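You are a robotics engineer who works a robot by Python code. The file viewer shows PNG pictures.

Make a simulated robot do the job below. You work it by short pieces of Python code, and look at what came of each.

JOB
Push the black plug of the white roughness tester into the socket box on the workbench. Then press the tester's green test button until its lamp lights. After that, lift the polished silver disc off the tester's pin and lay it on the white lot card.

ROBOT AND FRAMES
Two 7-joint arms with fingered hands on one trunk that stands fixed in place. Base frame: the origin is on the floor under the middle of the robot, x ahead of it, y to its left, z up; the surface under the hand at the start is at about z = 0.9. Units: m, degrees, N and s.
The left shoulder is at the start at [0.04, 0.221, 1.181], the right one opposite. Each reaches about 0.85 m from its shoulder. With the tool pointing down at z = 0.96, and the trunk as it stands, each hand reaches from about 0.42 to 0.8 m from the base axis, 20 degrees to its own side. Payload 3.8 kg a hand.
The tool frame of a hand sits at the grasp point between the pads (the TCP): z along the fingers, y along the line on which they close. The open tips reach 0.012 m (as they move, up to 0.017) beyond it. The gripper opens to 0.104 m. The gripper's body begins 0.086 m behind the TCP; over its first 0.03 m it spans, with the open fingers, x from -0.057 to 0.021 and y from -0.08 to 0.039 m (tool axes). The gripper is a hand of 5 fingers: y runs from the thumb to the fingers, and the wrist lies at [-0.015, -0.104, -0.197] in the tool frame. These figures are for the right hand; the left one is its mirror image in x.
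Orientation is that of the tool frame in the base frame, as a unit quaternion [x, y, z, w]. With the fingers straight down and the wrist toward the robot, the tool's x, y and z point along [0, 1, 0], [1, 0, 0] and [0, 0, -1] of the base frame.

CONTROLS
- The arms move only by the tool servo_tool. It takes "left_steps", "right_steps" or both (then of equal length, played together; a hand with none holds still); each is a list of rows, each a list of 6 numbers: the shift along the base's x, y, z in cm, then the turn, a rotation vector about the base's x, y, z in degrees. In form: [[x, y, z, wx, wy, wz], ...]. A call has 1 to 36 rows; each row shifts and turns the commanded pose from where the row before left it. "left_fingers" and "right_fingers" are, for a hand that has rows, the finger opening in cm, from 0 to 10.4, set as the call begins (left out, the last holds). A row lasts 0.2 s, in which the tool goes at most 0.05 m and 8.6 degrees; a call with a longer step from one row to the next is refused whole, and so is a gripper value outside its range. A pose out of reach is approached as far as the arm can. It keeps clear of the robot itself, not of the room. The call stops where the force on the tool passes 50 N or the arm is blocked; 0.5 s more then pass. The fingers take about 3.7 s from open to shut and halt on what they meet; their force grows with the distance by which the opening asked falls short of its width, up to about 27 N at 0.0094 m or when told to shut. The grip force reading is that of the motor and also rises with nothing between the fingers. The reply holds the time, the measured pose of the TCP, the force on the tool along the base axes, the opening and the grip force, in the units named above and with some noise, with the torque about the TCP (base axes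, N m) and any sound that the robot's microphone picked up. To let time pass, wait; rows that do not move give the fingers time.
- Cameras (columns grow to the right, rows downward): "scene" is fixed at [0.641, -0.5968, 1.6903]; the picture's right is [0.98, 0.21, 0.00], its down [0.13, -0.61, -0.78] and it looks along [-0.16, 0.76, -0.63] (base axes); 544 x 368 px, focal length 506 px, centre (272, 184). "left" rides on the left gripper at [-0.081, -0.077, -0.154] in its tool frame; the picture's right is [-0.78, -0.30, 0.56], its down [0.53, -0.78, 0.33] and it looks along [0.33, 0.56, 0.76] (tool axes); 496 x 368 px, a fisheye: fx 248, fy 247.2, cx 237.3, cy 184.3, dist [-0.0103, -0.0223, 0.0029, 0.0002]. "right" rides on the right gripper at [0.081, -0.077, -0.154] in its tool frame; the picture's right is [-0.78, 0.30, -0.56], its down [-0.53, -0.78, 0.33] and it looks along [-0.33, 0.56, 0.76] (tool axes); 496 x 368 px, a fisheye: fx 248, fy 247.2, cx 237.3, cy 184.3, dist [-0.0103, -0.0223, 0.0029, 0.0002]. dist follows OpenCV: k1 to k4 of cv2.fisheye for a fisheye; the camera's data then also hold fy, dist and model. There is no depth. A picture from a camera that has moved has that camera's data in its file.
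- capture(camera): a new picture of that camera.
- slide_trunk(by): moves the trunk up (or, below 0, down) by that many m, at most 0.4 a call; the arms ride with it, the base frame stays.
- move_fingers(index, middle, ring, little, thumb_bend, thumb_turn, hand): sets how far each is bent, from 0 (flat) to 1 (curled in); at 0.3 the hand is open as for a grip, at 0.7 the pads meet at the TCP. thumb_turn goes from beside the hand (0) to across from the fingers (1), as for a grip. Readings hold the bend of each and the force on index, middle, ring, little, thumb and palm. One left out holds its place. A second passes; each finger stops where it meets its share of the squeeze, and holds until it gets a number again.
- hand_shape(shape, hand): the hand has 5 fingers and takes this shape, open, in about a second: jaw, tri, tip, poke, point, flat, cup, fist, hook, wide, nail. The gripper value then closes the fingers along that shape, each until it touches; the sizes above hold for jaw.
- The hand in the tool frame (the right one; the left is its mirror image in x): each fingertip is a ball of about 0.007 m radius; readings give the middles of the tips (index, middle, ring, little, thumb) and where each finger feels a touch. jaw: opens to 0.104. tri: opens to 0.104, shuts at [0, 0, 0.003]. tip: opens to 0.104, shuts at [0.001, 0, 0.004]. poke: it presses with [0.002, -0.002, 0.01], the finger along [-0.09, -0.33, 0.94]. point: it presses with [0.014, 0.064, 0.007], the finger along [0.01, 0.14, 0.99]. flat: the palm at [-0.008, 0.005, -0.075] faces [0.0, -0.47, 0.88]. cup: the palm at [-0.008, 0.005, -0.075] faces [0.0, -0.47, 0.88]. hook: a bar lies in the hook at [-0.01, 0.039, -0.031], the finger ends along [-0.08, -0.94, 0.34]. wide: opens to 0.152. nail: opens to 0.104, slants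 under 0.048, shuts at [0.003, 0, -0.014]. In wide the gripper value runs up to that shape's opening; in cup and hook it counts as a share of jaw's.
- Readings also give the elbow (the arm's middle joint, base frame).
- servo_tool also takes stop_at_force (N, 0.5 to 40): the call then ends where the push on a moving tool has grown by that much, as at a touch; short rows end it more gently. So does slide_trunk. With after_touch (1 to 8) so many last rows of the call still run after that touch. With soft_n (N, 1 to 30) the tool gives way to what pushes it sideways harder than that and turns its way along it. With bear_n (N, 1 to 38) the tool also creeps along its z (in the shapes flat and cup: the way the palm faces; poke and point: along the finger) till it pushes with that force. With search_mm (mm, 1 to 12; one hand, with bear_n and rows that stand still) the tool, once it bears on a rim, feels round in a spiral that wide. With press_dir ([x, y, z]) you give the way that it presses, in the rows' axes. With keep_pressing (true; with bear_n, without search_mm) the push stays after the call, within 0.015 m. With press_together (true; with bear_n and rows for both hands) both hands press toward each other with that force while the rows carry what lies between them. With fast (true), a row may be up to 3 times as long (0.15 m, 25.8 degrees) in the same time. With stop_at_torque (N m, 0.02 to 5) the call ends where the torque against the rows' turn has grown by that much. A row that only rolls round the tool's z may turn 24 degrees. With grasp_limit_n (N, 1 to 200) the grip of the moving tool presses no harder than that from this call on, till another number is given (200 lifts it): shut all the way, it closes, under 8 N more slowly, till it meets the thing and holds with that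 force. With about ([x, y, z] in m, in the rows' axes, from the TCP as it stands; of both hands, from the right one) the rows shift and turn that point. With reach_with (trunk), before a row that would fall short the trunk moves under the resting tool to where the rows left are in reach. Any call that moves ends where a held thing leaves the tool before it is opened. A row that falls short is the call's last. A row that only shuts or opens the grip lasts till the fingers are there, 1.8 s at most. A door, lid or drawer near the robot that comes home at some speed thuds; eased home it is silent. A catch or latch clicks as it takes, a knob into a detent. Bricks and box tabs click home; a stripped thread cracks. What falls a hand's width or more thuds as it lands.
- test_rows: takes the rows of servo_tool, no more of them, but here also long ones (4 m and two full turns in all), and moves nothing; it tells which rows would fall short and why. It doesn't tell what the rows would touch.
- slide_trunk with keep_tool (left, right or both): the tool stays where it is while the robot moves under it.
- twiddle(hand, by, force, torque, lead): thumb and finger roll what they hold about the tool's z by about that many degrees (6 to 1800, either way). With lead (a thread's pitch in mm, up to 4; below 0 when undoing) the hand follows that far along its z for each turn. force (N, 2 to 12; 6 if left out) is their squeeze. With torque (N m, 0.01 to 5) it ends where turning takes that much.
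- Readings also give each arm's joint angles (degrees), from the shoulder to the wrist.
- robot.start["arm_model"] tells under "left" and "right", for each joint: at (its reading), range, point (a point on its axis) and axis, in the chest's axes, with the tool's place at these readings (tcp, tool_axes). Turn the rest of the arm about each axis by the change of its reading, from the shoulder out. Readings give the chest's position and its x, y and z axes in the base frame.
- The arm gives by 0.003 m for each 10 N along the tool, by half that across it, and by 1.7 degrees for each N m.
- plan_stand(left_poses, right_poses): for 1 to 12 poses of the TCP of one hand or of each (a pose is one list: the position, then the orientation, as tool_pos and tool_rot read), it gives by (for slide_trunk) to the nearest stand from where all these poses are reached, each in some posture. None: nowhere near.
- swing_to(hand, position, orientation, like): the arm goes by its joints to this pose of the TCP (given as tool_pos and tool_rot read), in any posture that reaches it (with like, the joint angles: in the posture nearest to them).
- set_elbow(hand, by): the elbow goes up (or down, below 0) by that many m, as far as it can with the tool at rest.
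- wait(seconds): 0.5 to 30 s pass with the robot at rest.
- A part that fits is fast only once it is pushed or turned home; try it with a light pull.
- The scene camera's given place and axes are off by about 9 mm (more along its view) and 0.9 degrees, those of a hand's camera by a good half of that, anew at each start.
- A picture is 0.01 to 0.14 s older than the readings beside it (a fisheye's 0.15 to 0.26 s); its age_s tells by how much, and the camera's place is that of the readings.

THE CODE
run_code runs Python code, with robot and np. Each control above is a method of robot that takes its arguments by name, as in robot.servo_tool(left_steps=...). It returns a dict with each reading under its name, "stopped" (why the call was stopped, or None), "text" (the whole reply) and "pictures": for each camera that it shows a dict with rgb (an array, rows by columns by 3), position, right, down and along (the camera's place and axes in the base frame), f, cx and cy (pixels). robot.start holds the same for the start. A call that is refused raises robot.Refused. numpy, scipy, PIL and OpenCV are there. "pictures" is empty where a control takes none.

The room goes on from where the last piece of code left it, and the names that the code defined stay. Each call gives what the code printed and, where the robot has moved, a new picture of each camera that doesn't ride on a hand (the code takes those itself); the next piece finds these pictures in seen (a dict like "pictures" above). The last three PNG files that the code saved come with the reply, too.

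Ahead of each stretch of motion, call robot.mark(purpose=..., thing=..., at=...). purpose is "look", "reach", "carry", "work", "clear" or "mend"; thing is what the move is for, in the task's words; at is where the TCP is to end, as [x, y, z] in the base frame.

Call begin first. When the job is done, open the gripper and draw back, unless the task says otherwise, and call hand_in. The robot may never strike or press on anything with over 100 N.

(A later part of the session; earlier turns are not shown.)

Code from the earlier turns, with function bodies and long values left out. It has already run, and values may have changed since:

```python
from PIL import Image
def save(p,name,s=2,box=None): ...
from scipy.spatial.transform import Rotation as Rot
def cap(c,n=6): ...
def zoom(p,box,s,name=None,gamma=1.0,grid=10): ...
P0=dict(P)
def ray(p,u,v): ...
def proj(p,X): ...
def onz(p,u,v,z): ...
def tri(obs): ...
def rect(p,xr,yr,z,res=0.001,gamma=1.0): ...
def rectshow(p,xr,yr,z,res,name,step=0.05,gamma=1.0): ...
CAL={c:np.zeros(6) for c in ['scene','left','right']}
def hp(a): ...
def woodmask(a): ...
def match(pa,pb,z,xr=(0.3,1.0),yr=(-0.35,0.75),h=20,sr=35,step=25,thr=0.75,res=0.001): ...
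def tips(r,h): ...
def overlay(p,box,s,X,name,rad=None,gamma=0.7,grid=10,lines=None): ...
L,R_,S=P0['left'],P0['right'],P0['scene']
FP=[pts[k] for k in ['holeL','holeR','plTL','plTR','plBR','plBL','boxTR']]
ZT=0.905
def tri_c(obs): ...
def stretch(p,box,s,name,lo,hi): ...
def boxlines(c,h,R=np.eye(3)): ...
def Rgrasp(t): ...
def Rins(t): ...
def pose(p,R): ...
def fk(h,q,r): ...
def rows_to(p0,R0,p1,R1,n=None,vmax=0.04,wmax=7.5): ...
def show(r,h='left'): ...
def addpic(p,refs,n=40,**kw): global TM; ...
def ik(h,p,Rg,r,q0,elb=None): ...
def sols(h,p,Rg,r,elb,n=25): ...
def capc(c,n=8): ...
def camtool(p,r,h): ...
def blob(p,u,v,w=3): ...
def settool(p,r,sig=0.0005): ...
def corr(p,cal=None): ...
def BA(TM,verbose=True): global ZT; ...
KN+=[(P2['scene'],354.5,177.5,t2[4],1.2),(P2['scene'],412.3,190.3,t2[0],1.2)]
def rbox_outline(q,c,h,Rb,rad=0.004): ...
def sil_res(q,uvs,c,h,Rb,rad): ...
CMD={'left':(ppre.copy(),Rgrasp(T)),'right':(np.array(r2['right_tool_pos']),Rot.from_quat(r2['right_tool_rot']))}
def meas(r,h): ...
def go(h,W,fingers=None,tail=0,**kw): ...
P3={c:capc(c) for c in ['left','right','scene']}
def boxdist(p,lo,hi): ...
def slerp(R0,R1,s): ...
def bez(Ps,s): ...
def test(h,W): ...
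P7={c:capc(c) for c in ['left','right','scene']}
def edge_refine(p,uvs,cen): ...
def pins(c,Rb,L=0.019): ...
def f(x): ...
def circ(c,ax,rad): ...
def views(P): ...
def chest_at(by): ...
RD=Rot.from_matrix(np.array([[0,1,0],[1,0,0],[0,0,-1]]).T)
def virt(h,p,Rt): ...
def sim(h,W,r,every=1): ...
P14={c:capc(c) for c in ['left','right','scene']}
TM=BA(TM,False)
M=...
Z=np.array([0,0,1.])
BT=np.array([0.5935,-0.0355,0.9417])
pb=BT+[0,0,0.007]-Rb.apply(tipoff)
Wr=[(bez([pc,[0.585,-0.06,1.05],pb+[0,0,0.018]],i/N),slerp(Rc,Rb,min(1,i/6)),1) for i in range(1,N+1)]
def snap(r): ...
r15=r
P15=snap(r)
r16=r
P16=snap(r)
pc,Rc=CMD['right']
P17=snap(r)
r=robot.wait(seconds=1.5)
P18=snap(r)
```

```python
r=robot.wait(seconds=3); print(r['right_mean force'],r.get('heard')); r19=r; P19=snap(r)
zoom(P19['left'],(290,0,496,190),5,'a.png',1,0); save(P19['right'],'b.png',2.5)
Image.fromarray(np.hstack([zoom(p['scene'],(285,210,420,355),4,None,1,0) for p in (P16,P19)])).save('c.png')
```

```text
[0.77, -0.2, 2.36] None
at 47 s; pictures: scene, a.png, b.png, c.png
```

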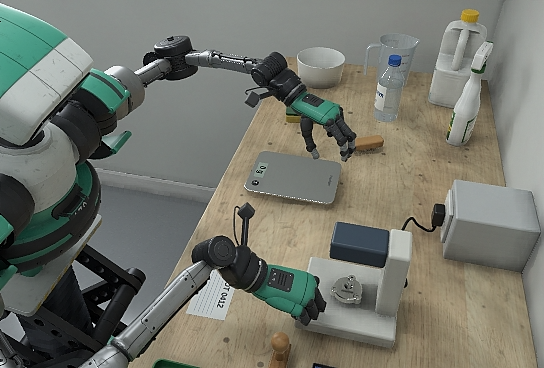

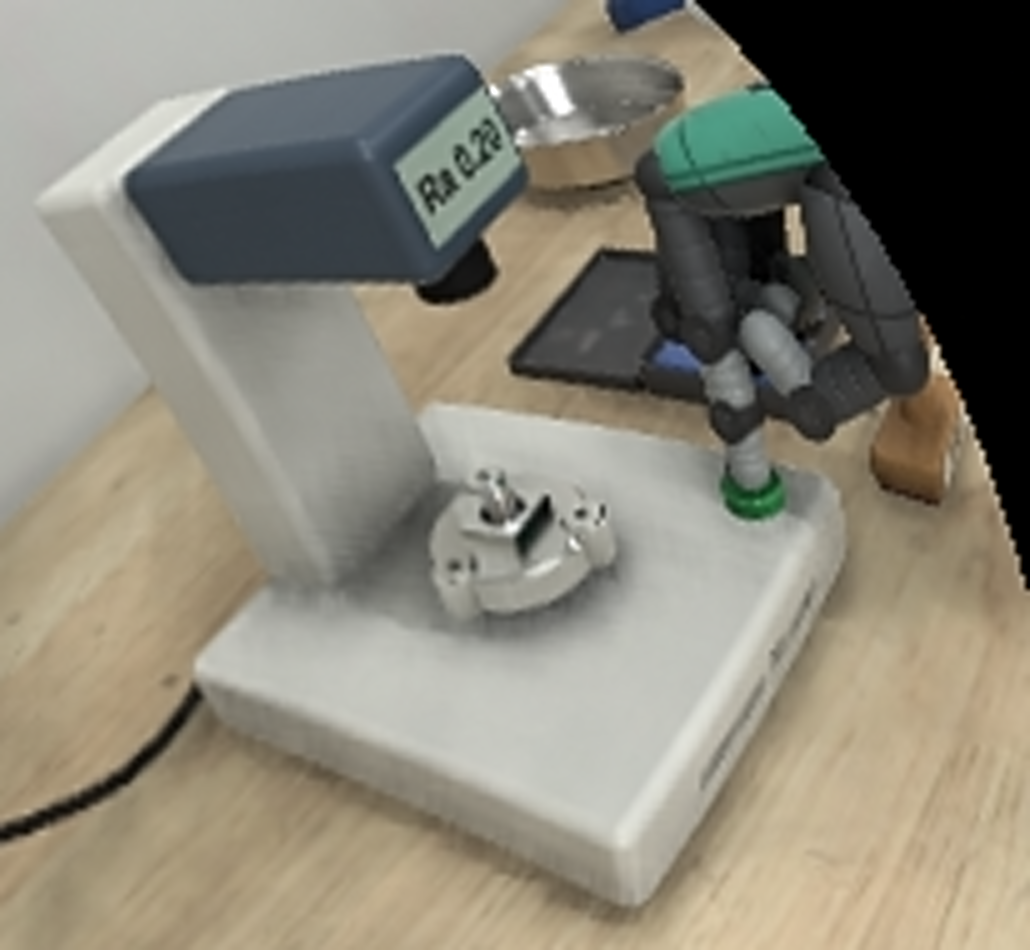

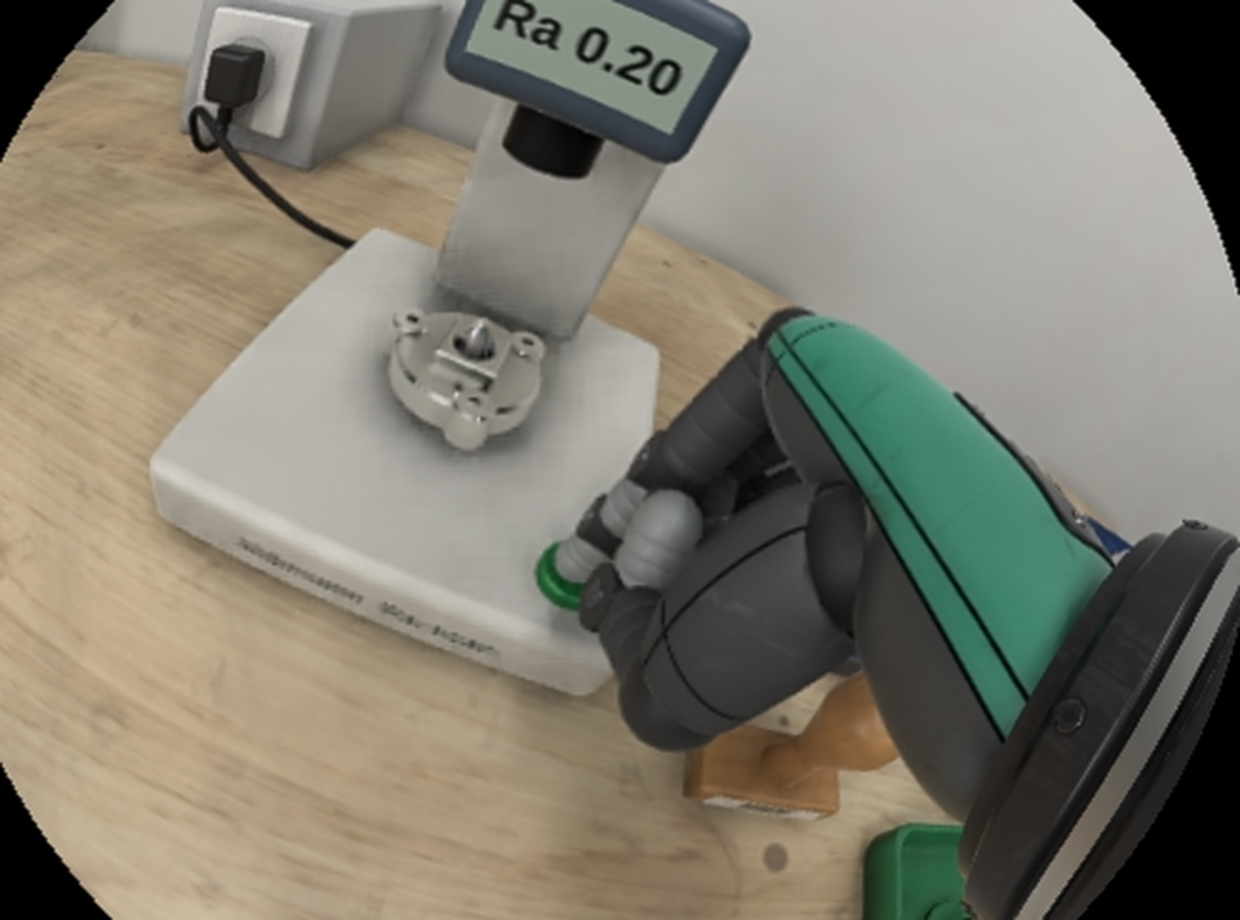

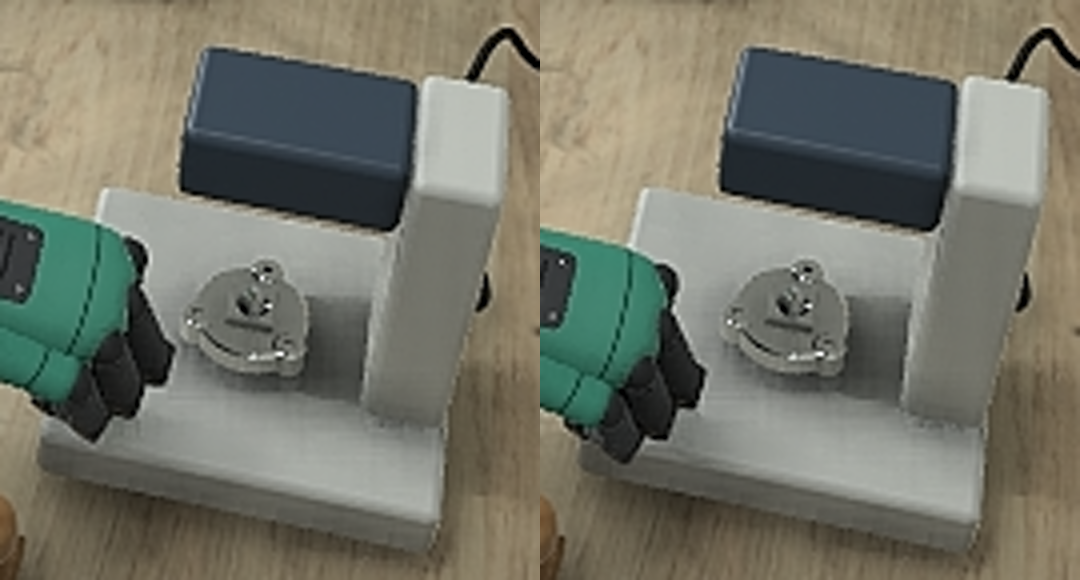

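```python
a=np.hstack([zoom(p['left'],(425,80,455,110),10,None,1,5) for p in (P16,P17,P18,P19)])
b=np.hstack([zoom(p['right'],(195,205,255,265),5,None,1,0) for p in (P16,P17,P18,P19)])
Image.fromarray(np.vstack([a,b])).save('a.png')
def dif(a,b): return np.clip(128+3*(b['rgb']/b['rgb'].mean()-a['rgb']/a['rgb'].mean())*a['rgb'].mean(),0,255).astype(np.uint8)
Image.fromarray(np.hstack([dif(P17['right'],P18['right']),dif(P18['right'],P19['right'])])).resize((1488,552)).save('b.png')
Image.fromarray(np.hstack([dif(P0['scene'],P16['scene']),dif(P16['scene'],P19['scene'])])).resize((1632,552)).save('c.png')
```

```text
at 47 s; pictures: a.png, b.png, c.png
```

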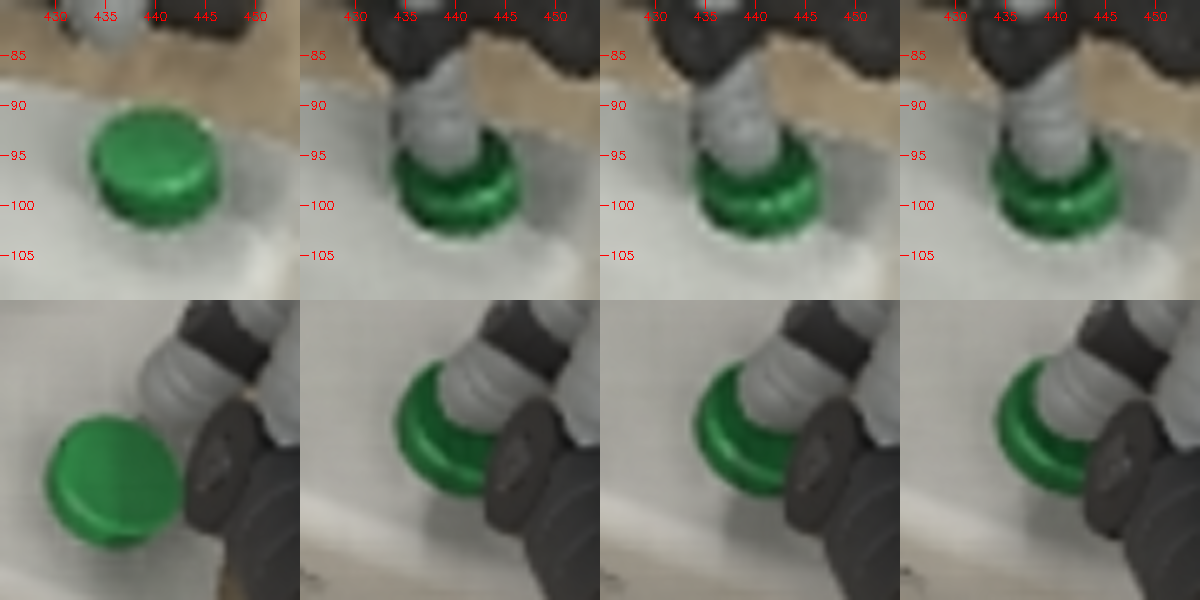

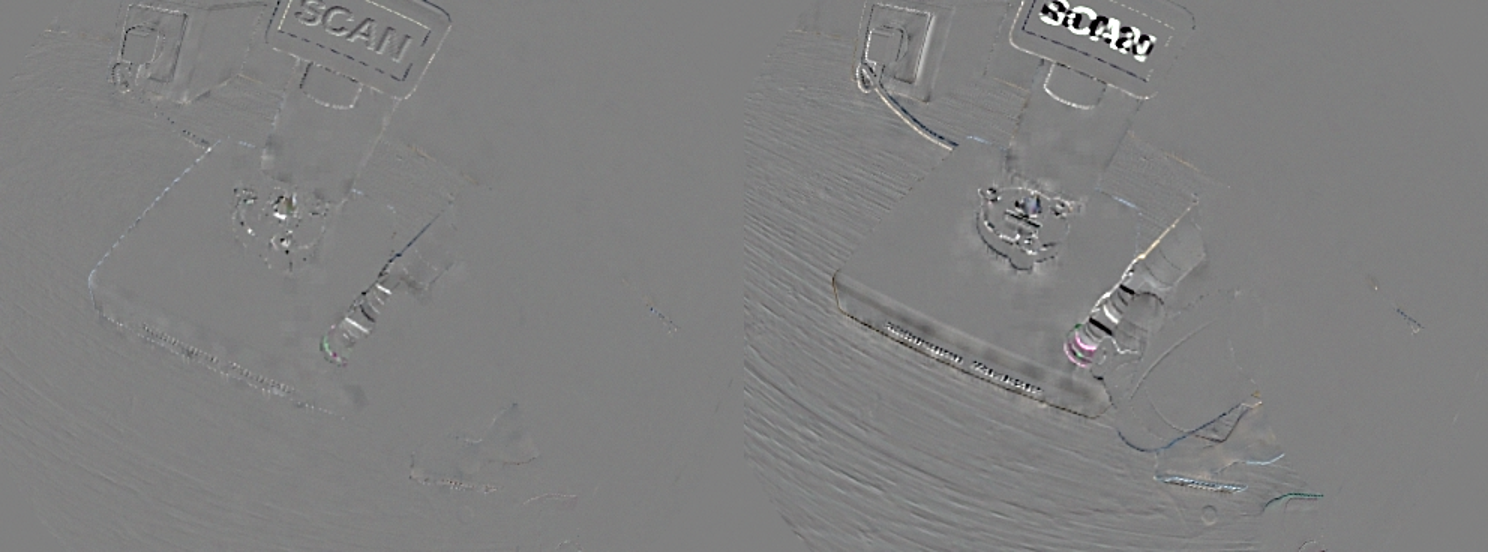

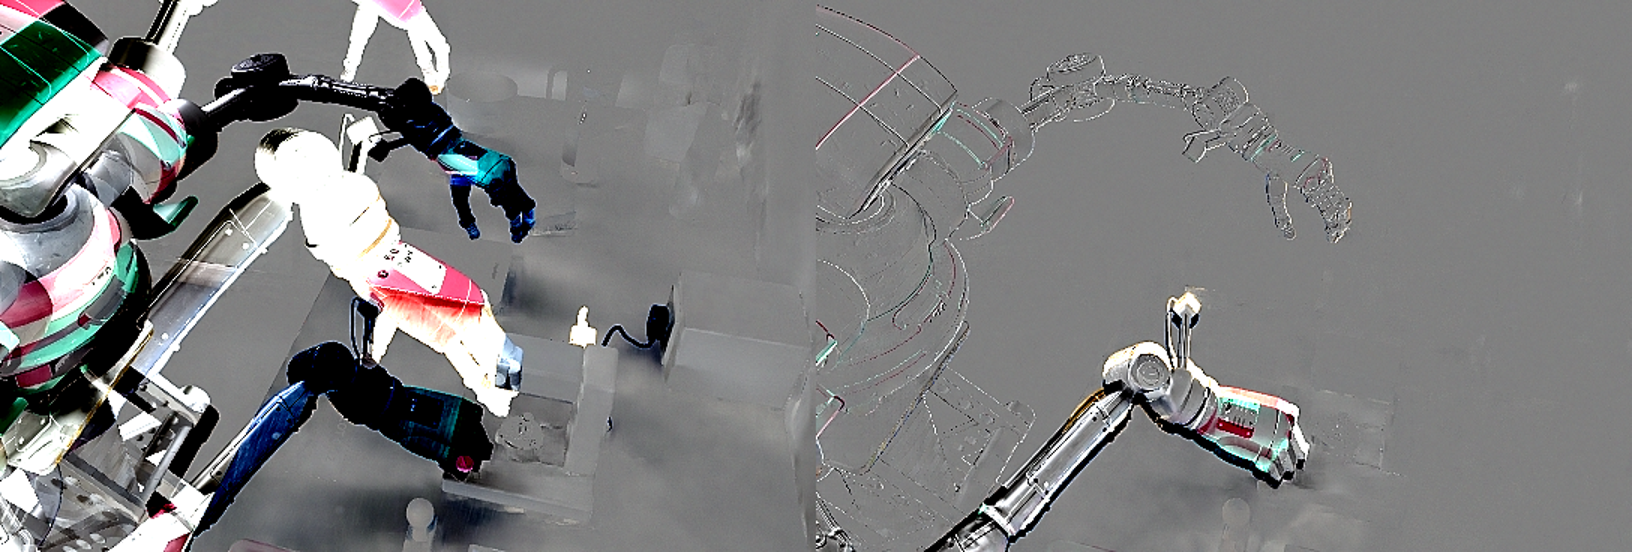

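```python
def tw(P,h,X): p,Rt=P[h]['tool']; return p+Rt.apply(X)
KP=np.array([[-0.010,0.028,-0.027],[-0.029,0.022,-0.030],[-0.046,0.015,-0.037],[-0.010,0.028,-0.075],[-0.031,0.026,-0.076],[-0.048,0.018,-0.08]])
a=overlay(corr(P19['scene']),(255,260,340,335),7,tw(P19,'right',KP),None,0.008,gamma=.6)
b=overlay(corr(P15['scene']),(245,255,330,330),7,tw(P15,'right',KP),None,0.008,gamma=.6)
Image.fromarray(np.hstack([a,b])).save('a.png')
P19['left']['d']=P14['left']['d']
overlay(corr(P19['left']),(405,10,490,110),10,tw(P19,'right',KP),'b.png',0.008,gamma=.5)
zoom(P19['right'],(140,105,240,195),11,'c.png',1.2,5)
```

```text
at 47 s; pictures: a.png, b.png, c.png
```

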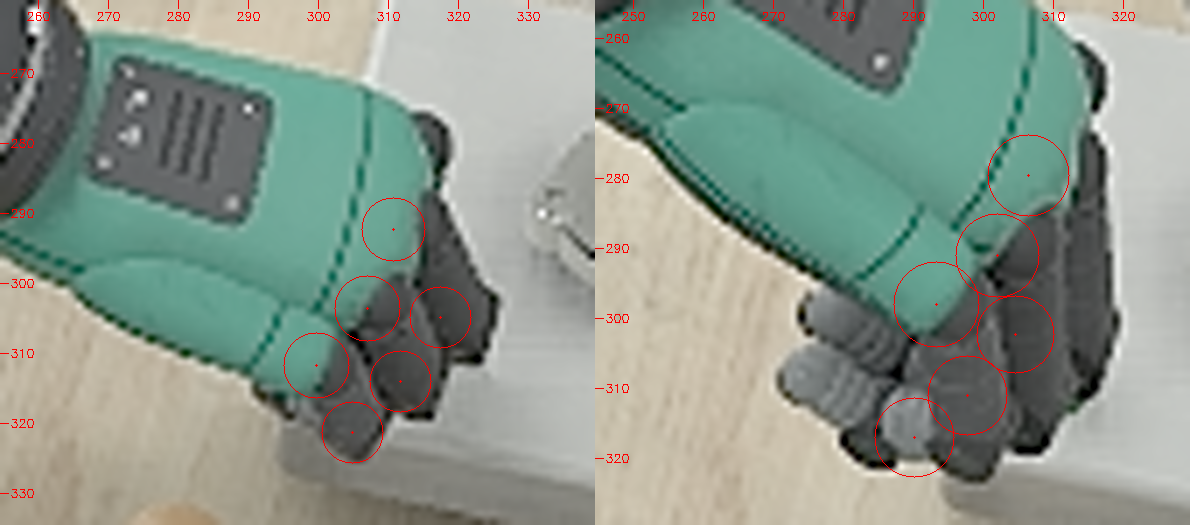

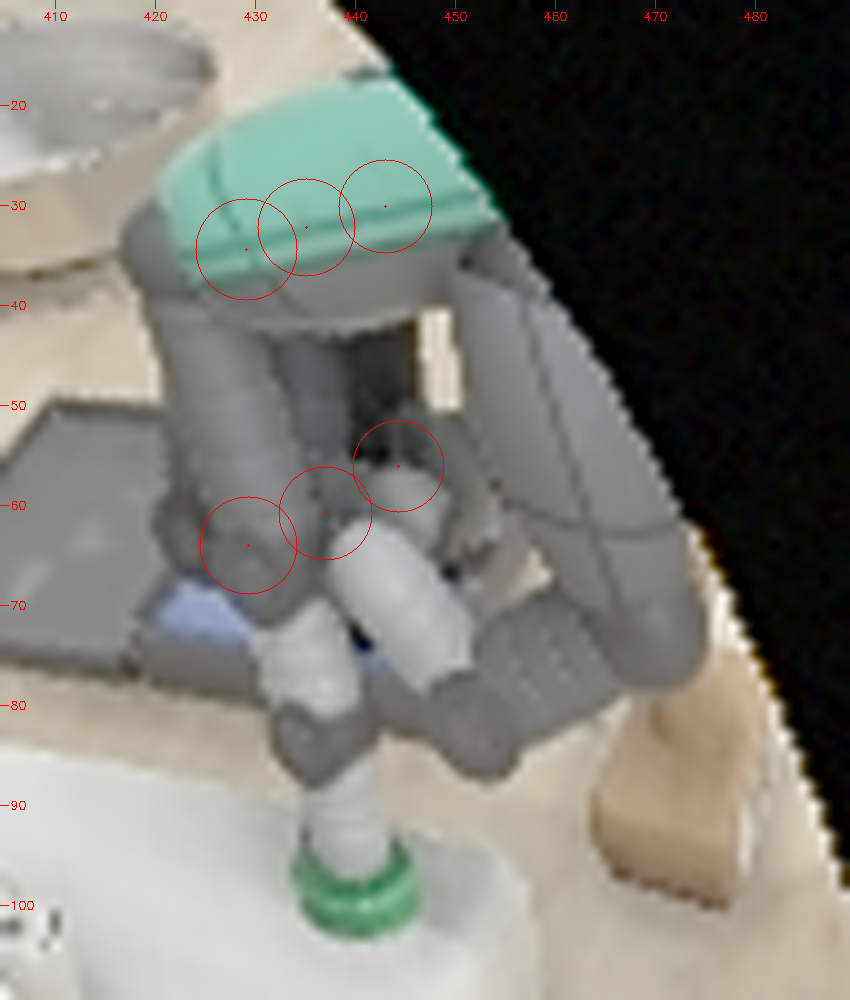

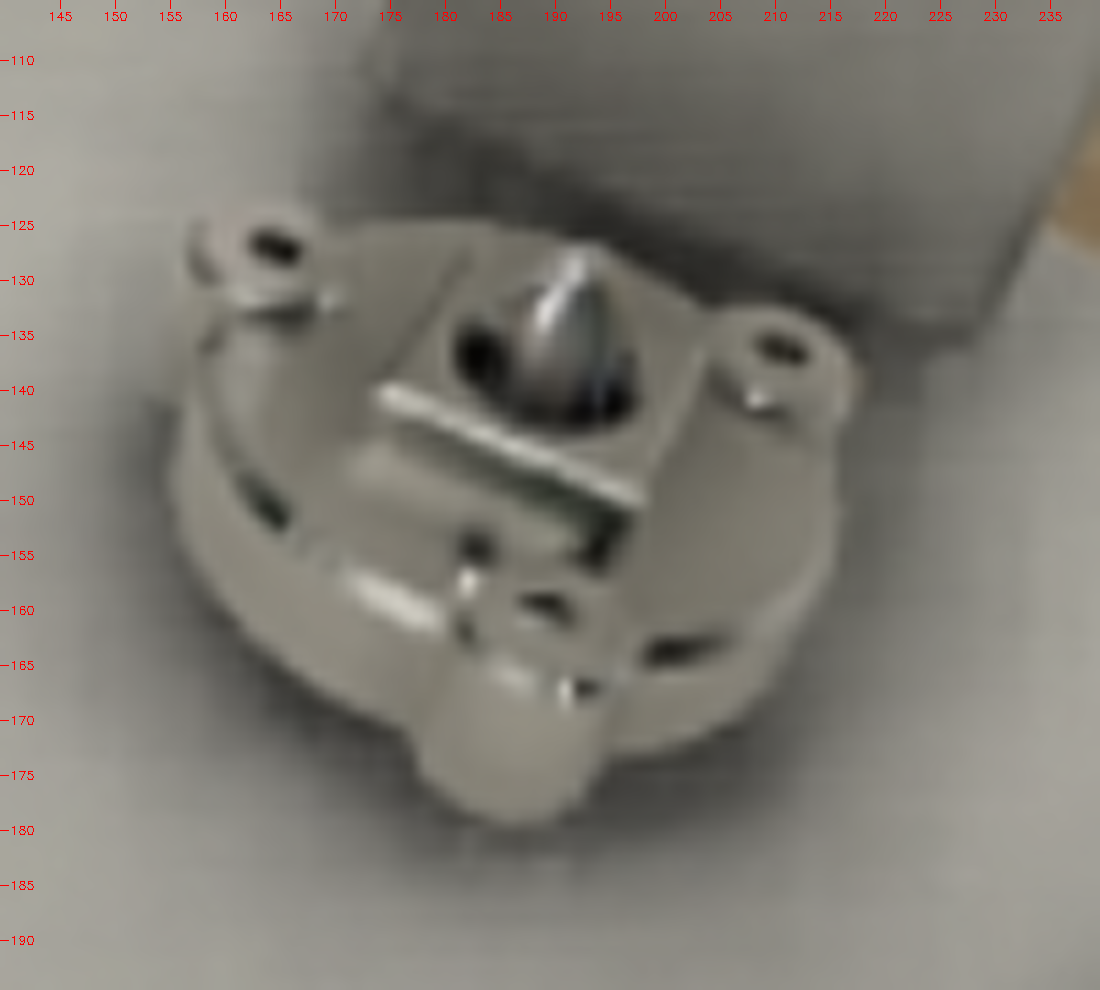

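```python
MX=np.array([-1,1,1])
overlay(corr(P14['left']),(130,120,290,320),5,tw(P14,'left',KP*MX),'a.png',0.008,gamma=.5)
a=overlay(corr(P14['scene']),(290,85,365,170),8,tw(P14,'left',KP*MX),None,0.008,gamma=.6)
b=overlay(corr(P3['scene']),(360,155,435,240),8,tw(P3,'left',KP*MX),None,0.008,gamma=.6)
Image.fromarray(np.hstack([a,b])).save('b.png')
overlay(corr(P7['scene']),(340,160,440,240),10,tw(P7,'left',KP*MX),'c.png',0.008,gamma=.6)
```

```text
at 47 s; pictures: a.png, b.png, c.png
```

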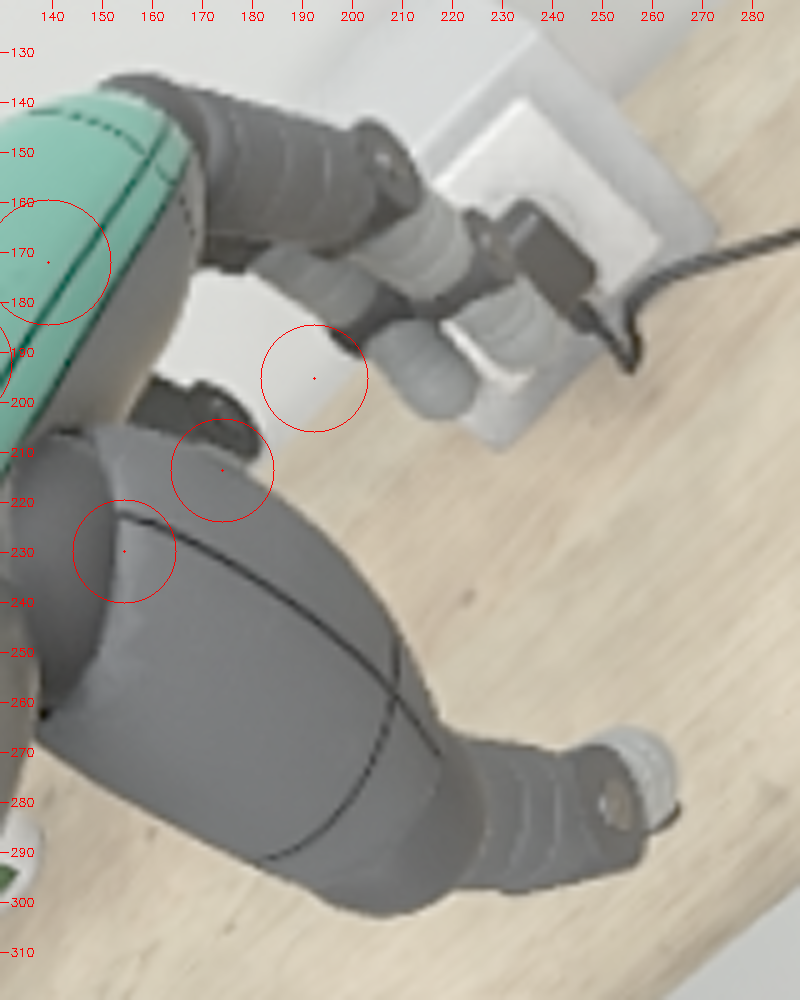

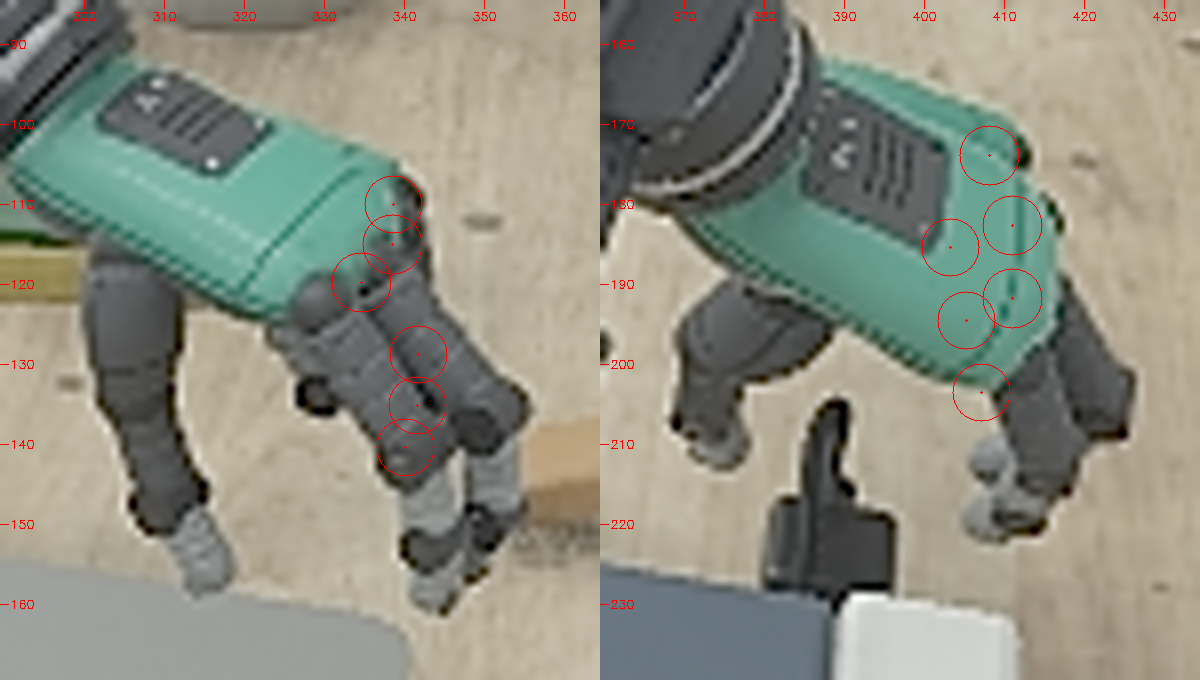

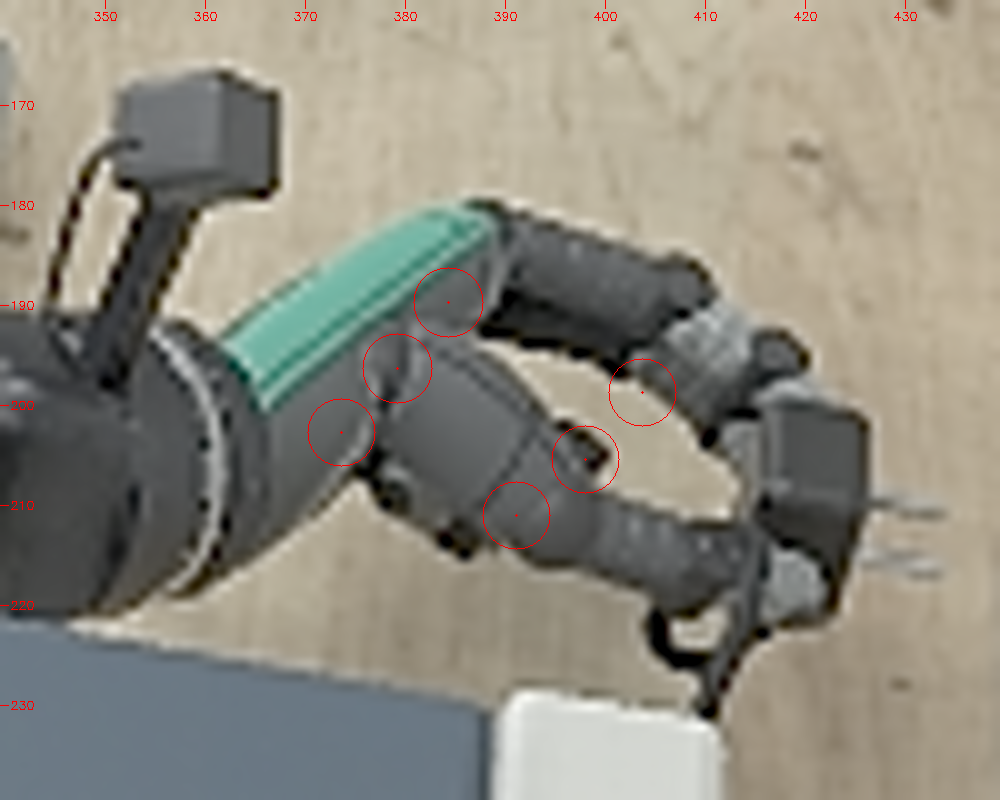

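```python
def intool(P,cam,h):
    q=corr(P[cam]); p,Rt=P[h]['tool']; m=MX if h=='left' else 1
    q['position']=Rt.inv().apply(q['position']-p)*m
    for k in ['right','down','along']: q[k]=Rt.inv().apply(q[k])*m
    return q
l14,s14,s7_,s19,l19,rr19=intool(P14,'left','left'),intool(P14,'scene','left'),intool(P7,'scene','left'),intool(P19,'scene','right'),intool(P19,'left','right'),intool(P19,'right','right')
for k,o in {'iPIPriv':[(l14,206.3,151.5),(s14,339,142)],'iDIPriv':[(l14,226.5,167),(s14,342.5,153.5)],'itip':[(l14,233.5,186),(s14,344,158)],
 'iPIPc':[(l14,201,158),(s14,341.5,139.5)],'iDIPc':[(l14,221,172.5),(s14,344,152)],
 'iMCP':[(s14,329,122),(s7_,387,182.5),(l19,421,35),(s19,314,280)],
 'tIPriv':[(l14,252.5,280),(s14,309.5,148.5)],'ttip':[(l14,256,274),(s14,315.3,156)],
 'tMP':[(l14,208,284),(s14,306.5,134)],
 'rPIP':[(l14,172,206),(s7_,397.3,204.7),(s19,312.5,315)],'lPIP':[(s19,305,321),(l19,445,55)],'mPIP':[(s19,320.5,306),(l19,424.5,62)],
 'lDIP':[(s7_,385,212.5),(s19,296,317),(s14,329,133.5)]}.items(): print(k,*tri(o))
FP[7]=M['btn']+[(P16['right'],217,240)]
addpic(P16['right'],[P14['right'],P0['left']],n=25,step=12); addpic(P19['right'],[P16['right'],P14['right']],n=25,step=12)
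M['earL']+=[(P19['right'],164.6,127),(P16['right'],157,143.2)]; M['earB']+=[(P19['right'],210.6,136.4),(P16['right'],201.5,151.5)]; M['earF']+=[(P19['right'],189,159.8)]
FP+=[M['earL'],M['earB']]
t16=tips(r16,'right'); KN+=[(P16['right'],231.3,222,t16[0],1.2),(P16['right'],267,206.5,t16[4],2)]
TM=BA(TM,False); print(CAL,ZT)
for k in ['earL','earB','earF']: print(k,*tri_c(M[k]))
print('btn',tri_c(FP[7]))
print('pin',tri_c([(P19['right'],192.7,127.3),(P14['left'],387,95),(S,348,282.5)]))
DC=np.mean([tri_c(M[k])[0] for k in ['earL','earB','earF']],0)*[1,1,0]; print(DC)
ls=[circ(DC+Z*z,Z,0.026) for z in (0.950,0.938)]+[[DC+Z*0.955,DC+Z*0.967]]+[circ(np.array([0.635,0.0205,1.034]),Z,.011)]+boxlines([0.66,0.02,0.915],[.09,.08,.016])+boxlines([0.662,0.0205,1.069],[.048,.028,.017])+boxlines([0.726,0.0205,1.01],[.018,.034,.079])
overlay(corr(P19['right']),(50,0,310,290),4,[],'a.png',lines=ls,gamma=1)
```

```text
iPIPriv [ 0.0183  0.0437 -0.0376] [[-0.3, -0.1], [-0.0, 0.1]]
iDIPriv [ 0.0165  0.0439 -0.0106] [[0.5, 0.1], [0.1, -0.2]]
itip [0.0078 0.0378 0.0057] [[-0.6, -0.1], [-0.1, 0.2]]
iPIPc [ 0.0105  0.0444 -0.0373] [[-3.0, -0.5], [-0.4, 1.0]]
iDIPc [ 0.0098  0.0435 -0.0101] [[0.0, 0.0], [0.0, -0.0]]
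iMCP [ 0.0114  0.0299 -0.0786] [[0.9, 0.6], [0.7, -0.5], [1.3, -1.2], [-0.4, -0.3]]
tIPriv [ 0.0078 -0.0438 -0.0163] [[-1.6, -0.4], [-0.3, 0.3]]
ttip [ 0.0022 -0.0371  0.0041] [[0.7, 0.2], [0.1, -0.2]]
tMP [ 0.0014 -0.0444 -0.0491] [[-0.2, -0.0], [-0.0, 0.0]]
rPIP [-0.03    0.0259 -0.0312] [[-1.0, 3.4], [0.1, -0.3], [1.0, -0.6]]
lPIP [-0.0467  0.015  -0.0389] [[-0.6, 0.1], [-0.5, -0.1]]
mPIP [-0.011   0.0355 -0.027 ] [[0.9, -0.3], [1.0, 0.1]]
lDIP [-0.0378 -0.005  -0.042 ] [[5.4, 1.2], [-2.1, -2.7], [2.5, -5.0]]
right right 25
right left 25
right right 25
right right 25
{'scene': array([ 0.0098,  0.0017, -0.0155, -0.0071, -0.0158, -0.0296]), 'left': array([ 0.0021,  0.0004,  0.0068, -0.0063, -0.0068,  0.0061]), 'right': array([-0.0001,  0.0053,  0.0108, -0.0068,  0.0058, -0.006 ])} 0.8989030419579207
earL [0.6583 0.0452 0.9533] [[-0.7, -0.4], [-0.1, 0.7], [0.0, -0.1], [-0.2, 0.2], [-0.1, 0.2]]
earB [0.6743 0.0035 0.9527] [[-0.2, 0.0], [0.7, -0.4], [0.3, 0.2], [0.2, 0.3], [0.1, 0.2], [-0.0, 0.0]]
earF [0.6294 0.0117 0.9538] [[-0.3, -0.6], [-0.9, 0.8], [0.7, -0.0], [0.2, 0.8]]
btn (array([ 0.5932, -0.0357,  0.9415]), [[-0.0, 0.4], [-0.1, -0.0], [-0.0, 0.1], [0.4, -0.1], [-0.3, -0.3], [0.6, -0.7]])
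pin (array([0.6547, 0.0201, 0.9668]), [[0.5, 0.8], [0.5, 0.2], [0.5, -0.6]])
[0.654  0.0202 0.    ]
at 47 s; pictures: a.png
```

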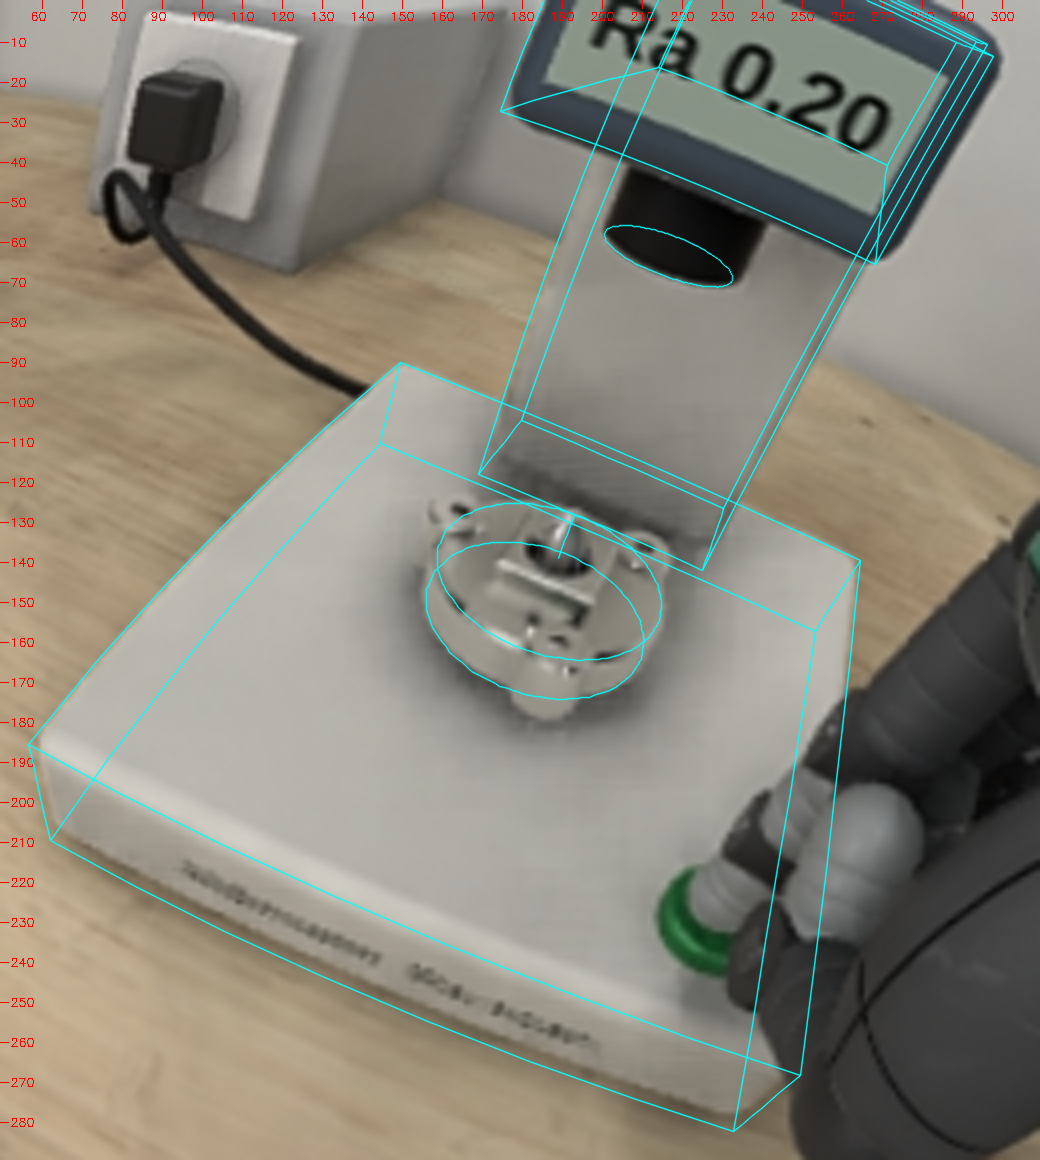

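```python
def handsph(w):
    h=w/2; ch={
    'idx':[(0.004,h+0.007,0.004,.007),(0.006,h+0.0145,-0.010,.008),(0.008,0.0444+(w-0.058)*.3,-0.037,.0095),(0.0114,0.030,-0.0786,.012)],
    'thb':[(0.001,-h-0.007,0.0035,.0075),(0,-h-0.015,-0.016,.009),(0,-0.0444-(w-0.058)*.3,-0.049,.011),(0,-0.03,-0.09,.018)],
    'mid':[(-0.011,0.035,-0.077,.01),(-0.011,0.034,-0.027,.0095),(-0.010,0.008,-0.031,.008),(-0.009,-0.002,-0.047,.007)],
    'rng':[(-0.031,0.028,-0.08,.01),(-0.030,0.026,-0.031,.009),(-0.027,0.003,-0.038,.008)],
    'lit':[(-0.048,0.018,-0.083,.01),(-0.0467,0.015,-0.039,.009),(-0.041,-0.005,-0.045,.008)],
    'palm':[(0.0114,0.028,-0.08,.012),(0.008,-0.01,-0.11,.015),(0.004,-0.04,-0.13,.018)],
    'palm2':[(-0.046,0.015,-0.087,.012),(-0.04,-0.035,-0.125,.016)],
    'wr':[(-0.015,-0.055,-0.145,.037),(-0.015,-0.104,-0.197,.042)],
    'cam':[(0.088,-0.089,-0.171,.022),(0.01,-0.075,-0.165,.015)]}
    X=[];N=[]
    for k,c in ch.items():
        c=np.array(c)
        for i in range(len(c)-1):
            for s in np.linspace(0,1,7): X.append(c[i]*(1-s)+c[i+1]*s); N.append(k)
    return np.array(X),np.array(N)
def bd(X,lo,hi):
    d=np.maximum(np.array(lo)-X,X-np.array(hi)); return np.linalg.norm(np.maximum(d,0),axis=1)+np.minimum(d.max(1),0)
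def cd(X,c,rad,z0,z1):
    d=np.stack([np.linalg.norm(X[:,:2]-np.array(c)[:2],axis=1)-rad,np.maximum(z0-X[:,2],X[:,2]-z1)],1); return np.linalg.norm(np.maximum(d,0),axis=1)+np.minimum(d.max(1),0)
EARS=[tri_c(M[k])[0] for k in ['earL','earB','earF']]
OBS={'head':lambda X:bd(X,[0.613,-0.008,1.052],[0.71,0.048,1.088]),'col':lambda X:bd(X,[0.708,-0.015,0.93],[0.745,0.055,1.09]),
'base':lambda X:bd(X,[0.57,-0.06,0.9],[0.75,0.10,0.931]),'lens':lambda X:cd(X,[0.635,0.0205],.011,1.034,1.06),
'btn':lambda X:cd(X,BT,.011,.93,.942),'stamp':lambda X:cd(X,[0.559,-0.13],.018,.9,.979),'table':lambda X:X[:,2]-0.9}
def discd(X): return np.min([cd(X,DC,.026,.938,.950),cd(X,DC,.014,.938,.956),cd(X,DC,.004,.93,.967)]+[cd(X,e,.007,.938,.953) for e in EARS],0)
def clear(p,Rg,w,disc=True,allf=False):
    X,N=handsph(w); Wd=p+Rg.apply(X[:,:3]); out={}
    for k,f_ in OBS.items():
        d=f_(Wd)-X[:,3]; out[k]=(round(d.min()*1000,1),N[d.argmin()])
    if disc:
        m=(N!='idx')&(N!='thb')|allf; d=(discd(Wd)-X[:,3])[m]; out['disc']=(round(d.min()*1000,1),N[m][d.argmin()])
    return out
def fmt(o,lim=15): return ' '.join('%s:%.0f%s'%(k,v[0],v[1]) for k,v in o.items() if v[0]<lim)
def Rdisc(th,ph): return Rot.from_euler('z',th,degrees=True)*Rot.from_euler('x',ph,degrees=True)*RD
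PINCH=np.array([0.002,0,0.0038])
for th in (-10,-20,-55,-70,-80,50,20):
    for ph in (35,40,45,50,55):
        Rg=Rdisc(th,ph); p=DC+Z*0.9445-Rg.apply(PINCH)
        print(th,ph,'| grasp',fmt(clear(p,Rg,0.062)),'| lift',fmt(clear(p+Z*0.032,Rg,0.05,False)))
```

```text
-10 35 | grasp col:2idx base:6thb disc:5mid | lift head:1thb col:6idx
-10 40 | grasp col:2idx base:6thb disc:4mid | lift head:8thb col:7idx
-10 45 | grasp col:2idx base:0lit disc:4mid | lift col:7idx
-10 50 | grasp col:3idx base:-5lit disc:4mid | lift col:8idx
-10 55 | grasp col:3idx base:-11lit stamp:4wr disc:3mid | lift col:8idx
-20 35 | grasp head:11palm col:5idx base:6thb disc:8mid | lift head:-4thb col:10idx
-20 40 | grasp col:5idx base:6thb disc:7mid | lift head:3thb col:11idx
-20 45 | grasp col:6idx base:0lit disc:5mid | lift head:11thb col:11idx
-20 50 | grasp col:6idx base:-5lit btn:15lit disc:4mid | lift col:12idx
-20 55 | grasp col:6idx base:-11lit btn:15lit stamp:9wr disc:3mid | lift col:12idx
-55 35 | grasp head:2palm base:6thb btn:3lit disc:8mid | lift head:-9palm lens:12thb
-55 40 | grasp head:11palm base:6thb btn:-2lit disc:6mid | lift head:-2palm
-55 45 | grasp base:0lit btn:-6lit disc:5mid | lift head:4palm
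-55 50 | grasp base:-5lit btn:-8lit disc:4mid | lift head:10palm
-55 55 | grasp base:-11lit btn:-12lit disc:3mid | lift btn:12lit
-70 35 | grasp head:6palm base:6thb lens:12palm btn:4lit disc:5mid | lift head:-11palm lens:12palm
-70 40 | grasp head:14palm base:6thb btn:1lit disc:3mid | lift head:-6palm
-70 45 | grasp base:0lit btn:-2lit disc:1mid | lift head:0palm
-70 50 | grasp base:-5lit btn:-4lit disc:-1mid | lift head:8palm
-70 55 | grasp base:-11lit btn:-5lit disc:-2mid | lift btn:13lit
-80 35 | grasp head:7palm base:6thb lens:10palm btn:12lit disc:4mid | lift head:-12palm lens:10palm
-80 40 | grasp base:6thb btn:10lit disc:2mid | lift head:-7palm
-80 45 | grasp base:0lit btn:7rng disc:-0mid | lift head:1palm
-80 50 | grasp base:-5lit btn:4rng disc:-3mid | lift head:8palm
-80 55 | grasp base:-11lit btn:1rng disc:-4mid | lift 
50 35 | grasp head:4palm col:-23rng base:6thb disc:5mid | lift head:-19palm col:-23rng
50 40 | grasp head:11palm col:-26mid base:6thb disc:3mid | lift head:-15palm col:-26mid
50 45 | grasp col:-28mid base:0lit disc:0mid | lift head:-10palm col:-28mid
50 50 | grasp col:-27mid base:-5lit disc:-2mid | lift head:-2palm col:-27mid
50 55 | grasp col:-27mid base:-11lit disc:-3mid | lift head:6palm col:-27mid
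20 35 | grasp head:14palm col:-6mid base:6thb disc:3mid | lift head:-10palm col:-6mid
20 40 | grasp col:-6mid base:6thb disc:1mid | lift head:-4idx col:-6mid
20 45 | grasp col:-7idx base:0lit disc:-1mid | lift head:3idx col:-5mid
20 50 | grasp col:-8idx base:-5lit disc:-3mid | lift head:10idx col:-6mid
20 55 | grasp col:-9idx base:-11lit disc:-3mid | lift col:-6idx
at 47 s; pictures: none, as the robot has not moved
```

```python
TH,PHI=-12,39.5
Rg=Rdisc(TH,PHI); pg=DC+Z*0.945-Rg.apply(PINCH); print(pg)
CARD=np.array([0.399,-0.009,0]); Rc2=Rdisc(25,PHI-2); pcard=CARD+Z*0.908-Rc2.apply(PINCH)
CMD['right']=meas(r19,'right'); pc,Rc=CMD['right']
pup=np.array([0.600,-0.048,0.990]); Rup=slerp(Rc,Rg,0.35)
Wall=[(pc+[0,0,0.012],Rc,2),(pup,Rup,3),(pg+[-0.008,-0.03,0.028],Rg,8),(pg+[0,0,0.018],Rg,4),(pg,Rg,4),(pg+Z*0.032,Rg,4),(pg+[-0.05,-0.02,0.036],Rg,4),(pcard+Z*0.04,Rc2,10),(pcard,Rc2,4)]
sim('right',Wall,r19); test('right',Wall)
print(fmt(clear(pup,Rup,0.104,True,True),30))
```

```text
[0.6532 0.0163 0.9467]
[ 0.5884 -0.0377  0.9629] [  85.   40.  -76.  111. -145.   70.  -99.] elb [ 0.2925 -0.3876  1.0745] wr [ 0.4362 -0.0943  1.1166] 0.0
[ 0.6   -0.048  0.99 ] [  85.   43.  -71.  109. -136.   66.  -99.] elb [ 0.2854 -0.3986  1.0792] wr [ 0.4561 -0.1244  1.1432] 0.0
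[ 0.6452 -0.0137  0.9747] [  80.   36.  -68.   94. -129.   55.  -95.] elb [ 0.3004 -0.3688  1.0572] wr [ 0.5146 -0.126   1.1173] 0.0
[0.6532 0.0163 0.9647] [  81.   30.  -69.   90. -132.   55.  -94.] elb [ 0.3128 -0.344   1.0532] wr [ 0.5226 -0.096   1.1073] 0.0
[0.6532 0.0163 0.9467] [  79.   30.  -70.   89. -133.   53.  -93.] elb [ 0.3105 -0.3441  1.0457] wr [ 0.5226 -0.096   1.0893] 0.0
[0.6532 0.0163 0.9787] [  82.   30.  -68.   90. -131.   56.  -94.] elb [ 0.3146 -0.3436  1.0591] wr [ 0.5226 -0.096   1.1213] 0.0
[ 0.6032 -0.0037  0.9827] [  80.   39.  -67.  104. -132.   60.  -89.] elb [ 0.2915 -0.3823  1.0565] wr [ 0.4726 -0.116   1.1253] 0.0
[ 0.4006 -0.0125  0.9498] [  72.   62.  -68.  132. -104.   46. -124.] elb [ 0.2066 -0.4648  1.064 ] wr [ 0.3618 -0.1762  1.0971] 0.0
[ 0.4006 -0.0125  0.9098] [  68.   62.  -71.  130. -109.   42. -125.] elb [ 0.2018 -0.464   1.0512] wr [ 0.3618 -0.1762  1.0571] 0.0
every row is in reach
right fingertips at the last pose, as now bent (base frame): [[0.4, -0.01, 0.908], [0.415, -0.046, 0.94], [0.419, -0.064, 0.937], [0.423, -0.077, 0.935], [0.409, -0.032, 0.945]]
at 47 s; pictures: scene
```

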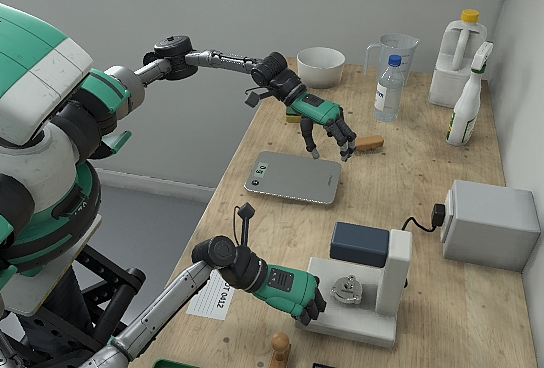

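```python
robot.mark(purpose='clear',thing='green test button',at=pup.tolist())
r=go('right',Wall[:2]); show(r,'right'); r20=r; P20=snap(r)
zoom(P20['left'],(290,0,496,190),5,'a.png',1,0); save(P20['right'],'b.png',2.5)
Image.fromarray(np.hstack([zoom(p['left'],(420,75,460,115),10,None,1,5) for p in (P14,P16,P20)])).save('c.png')
```

```text
err [ 2.3  1.3 -1.5] [0.3124 0.0391 0.0009]
stopped None t 48.3
  tool_pos [0.6023, -0.0467, 0.9885]
  tool_rot [0.72, 0.656, 0.214, -0.076]
  ft_force [-0.5, 0.9, -0.3]
  wrist_torque [-0.01, -0.01, 0.0]
  grip_width 0.0
  grip_force 0.1
  bend [0.71, 0.93, 0.95, 0.96, 1.0, 1.0]
  finger forces [0.0, 0.0, 0.0, 0.0, 0.1, 0.1]
  fingertips [[0.0025, 0.0, 0.0032], [-0.0093, -0.0023, -0.0466], [-0.0247, -0.0064, -0.0551], [-0.037, -0.0089, -0.0613], [0.0067, -0.003, -0.0419]]
  joint angles [84.8, 42.6, -70.9, 108.0, -135.8, 65.4, -98.9]
  elbow [0.2875, -0.401, 1.0809]
  chest [0.0187, 0.0007, 1.1342]
  * right joints allow a turn about the tool's z of [300.0, -40.0]
at 48 s; pictures: scene, a.png, b.png, c.png
```

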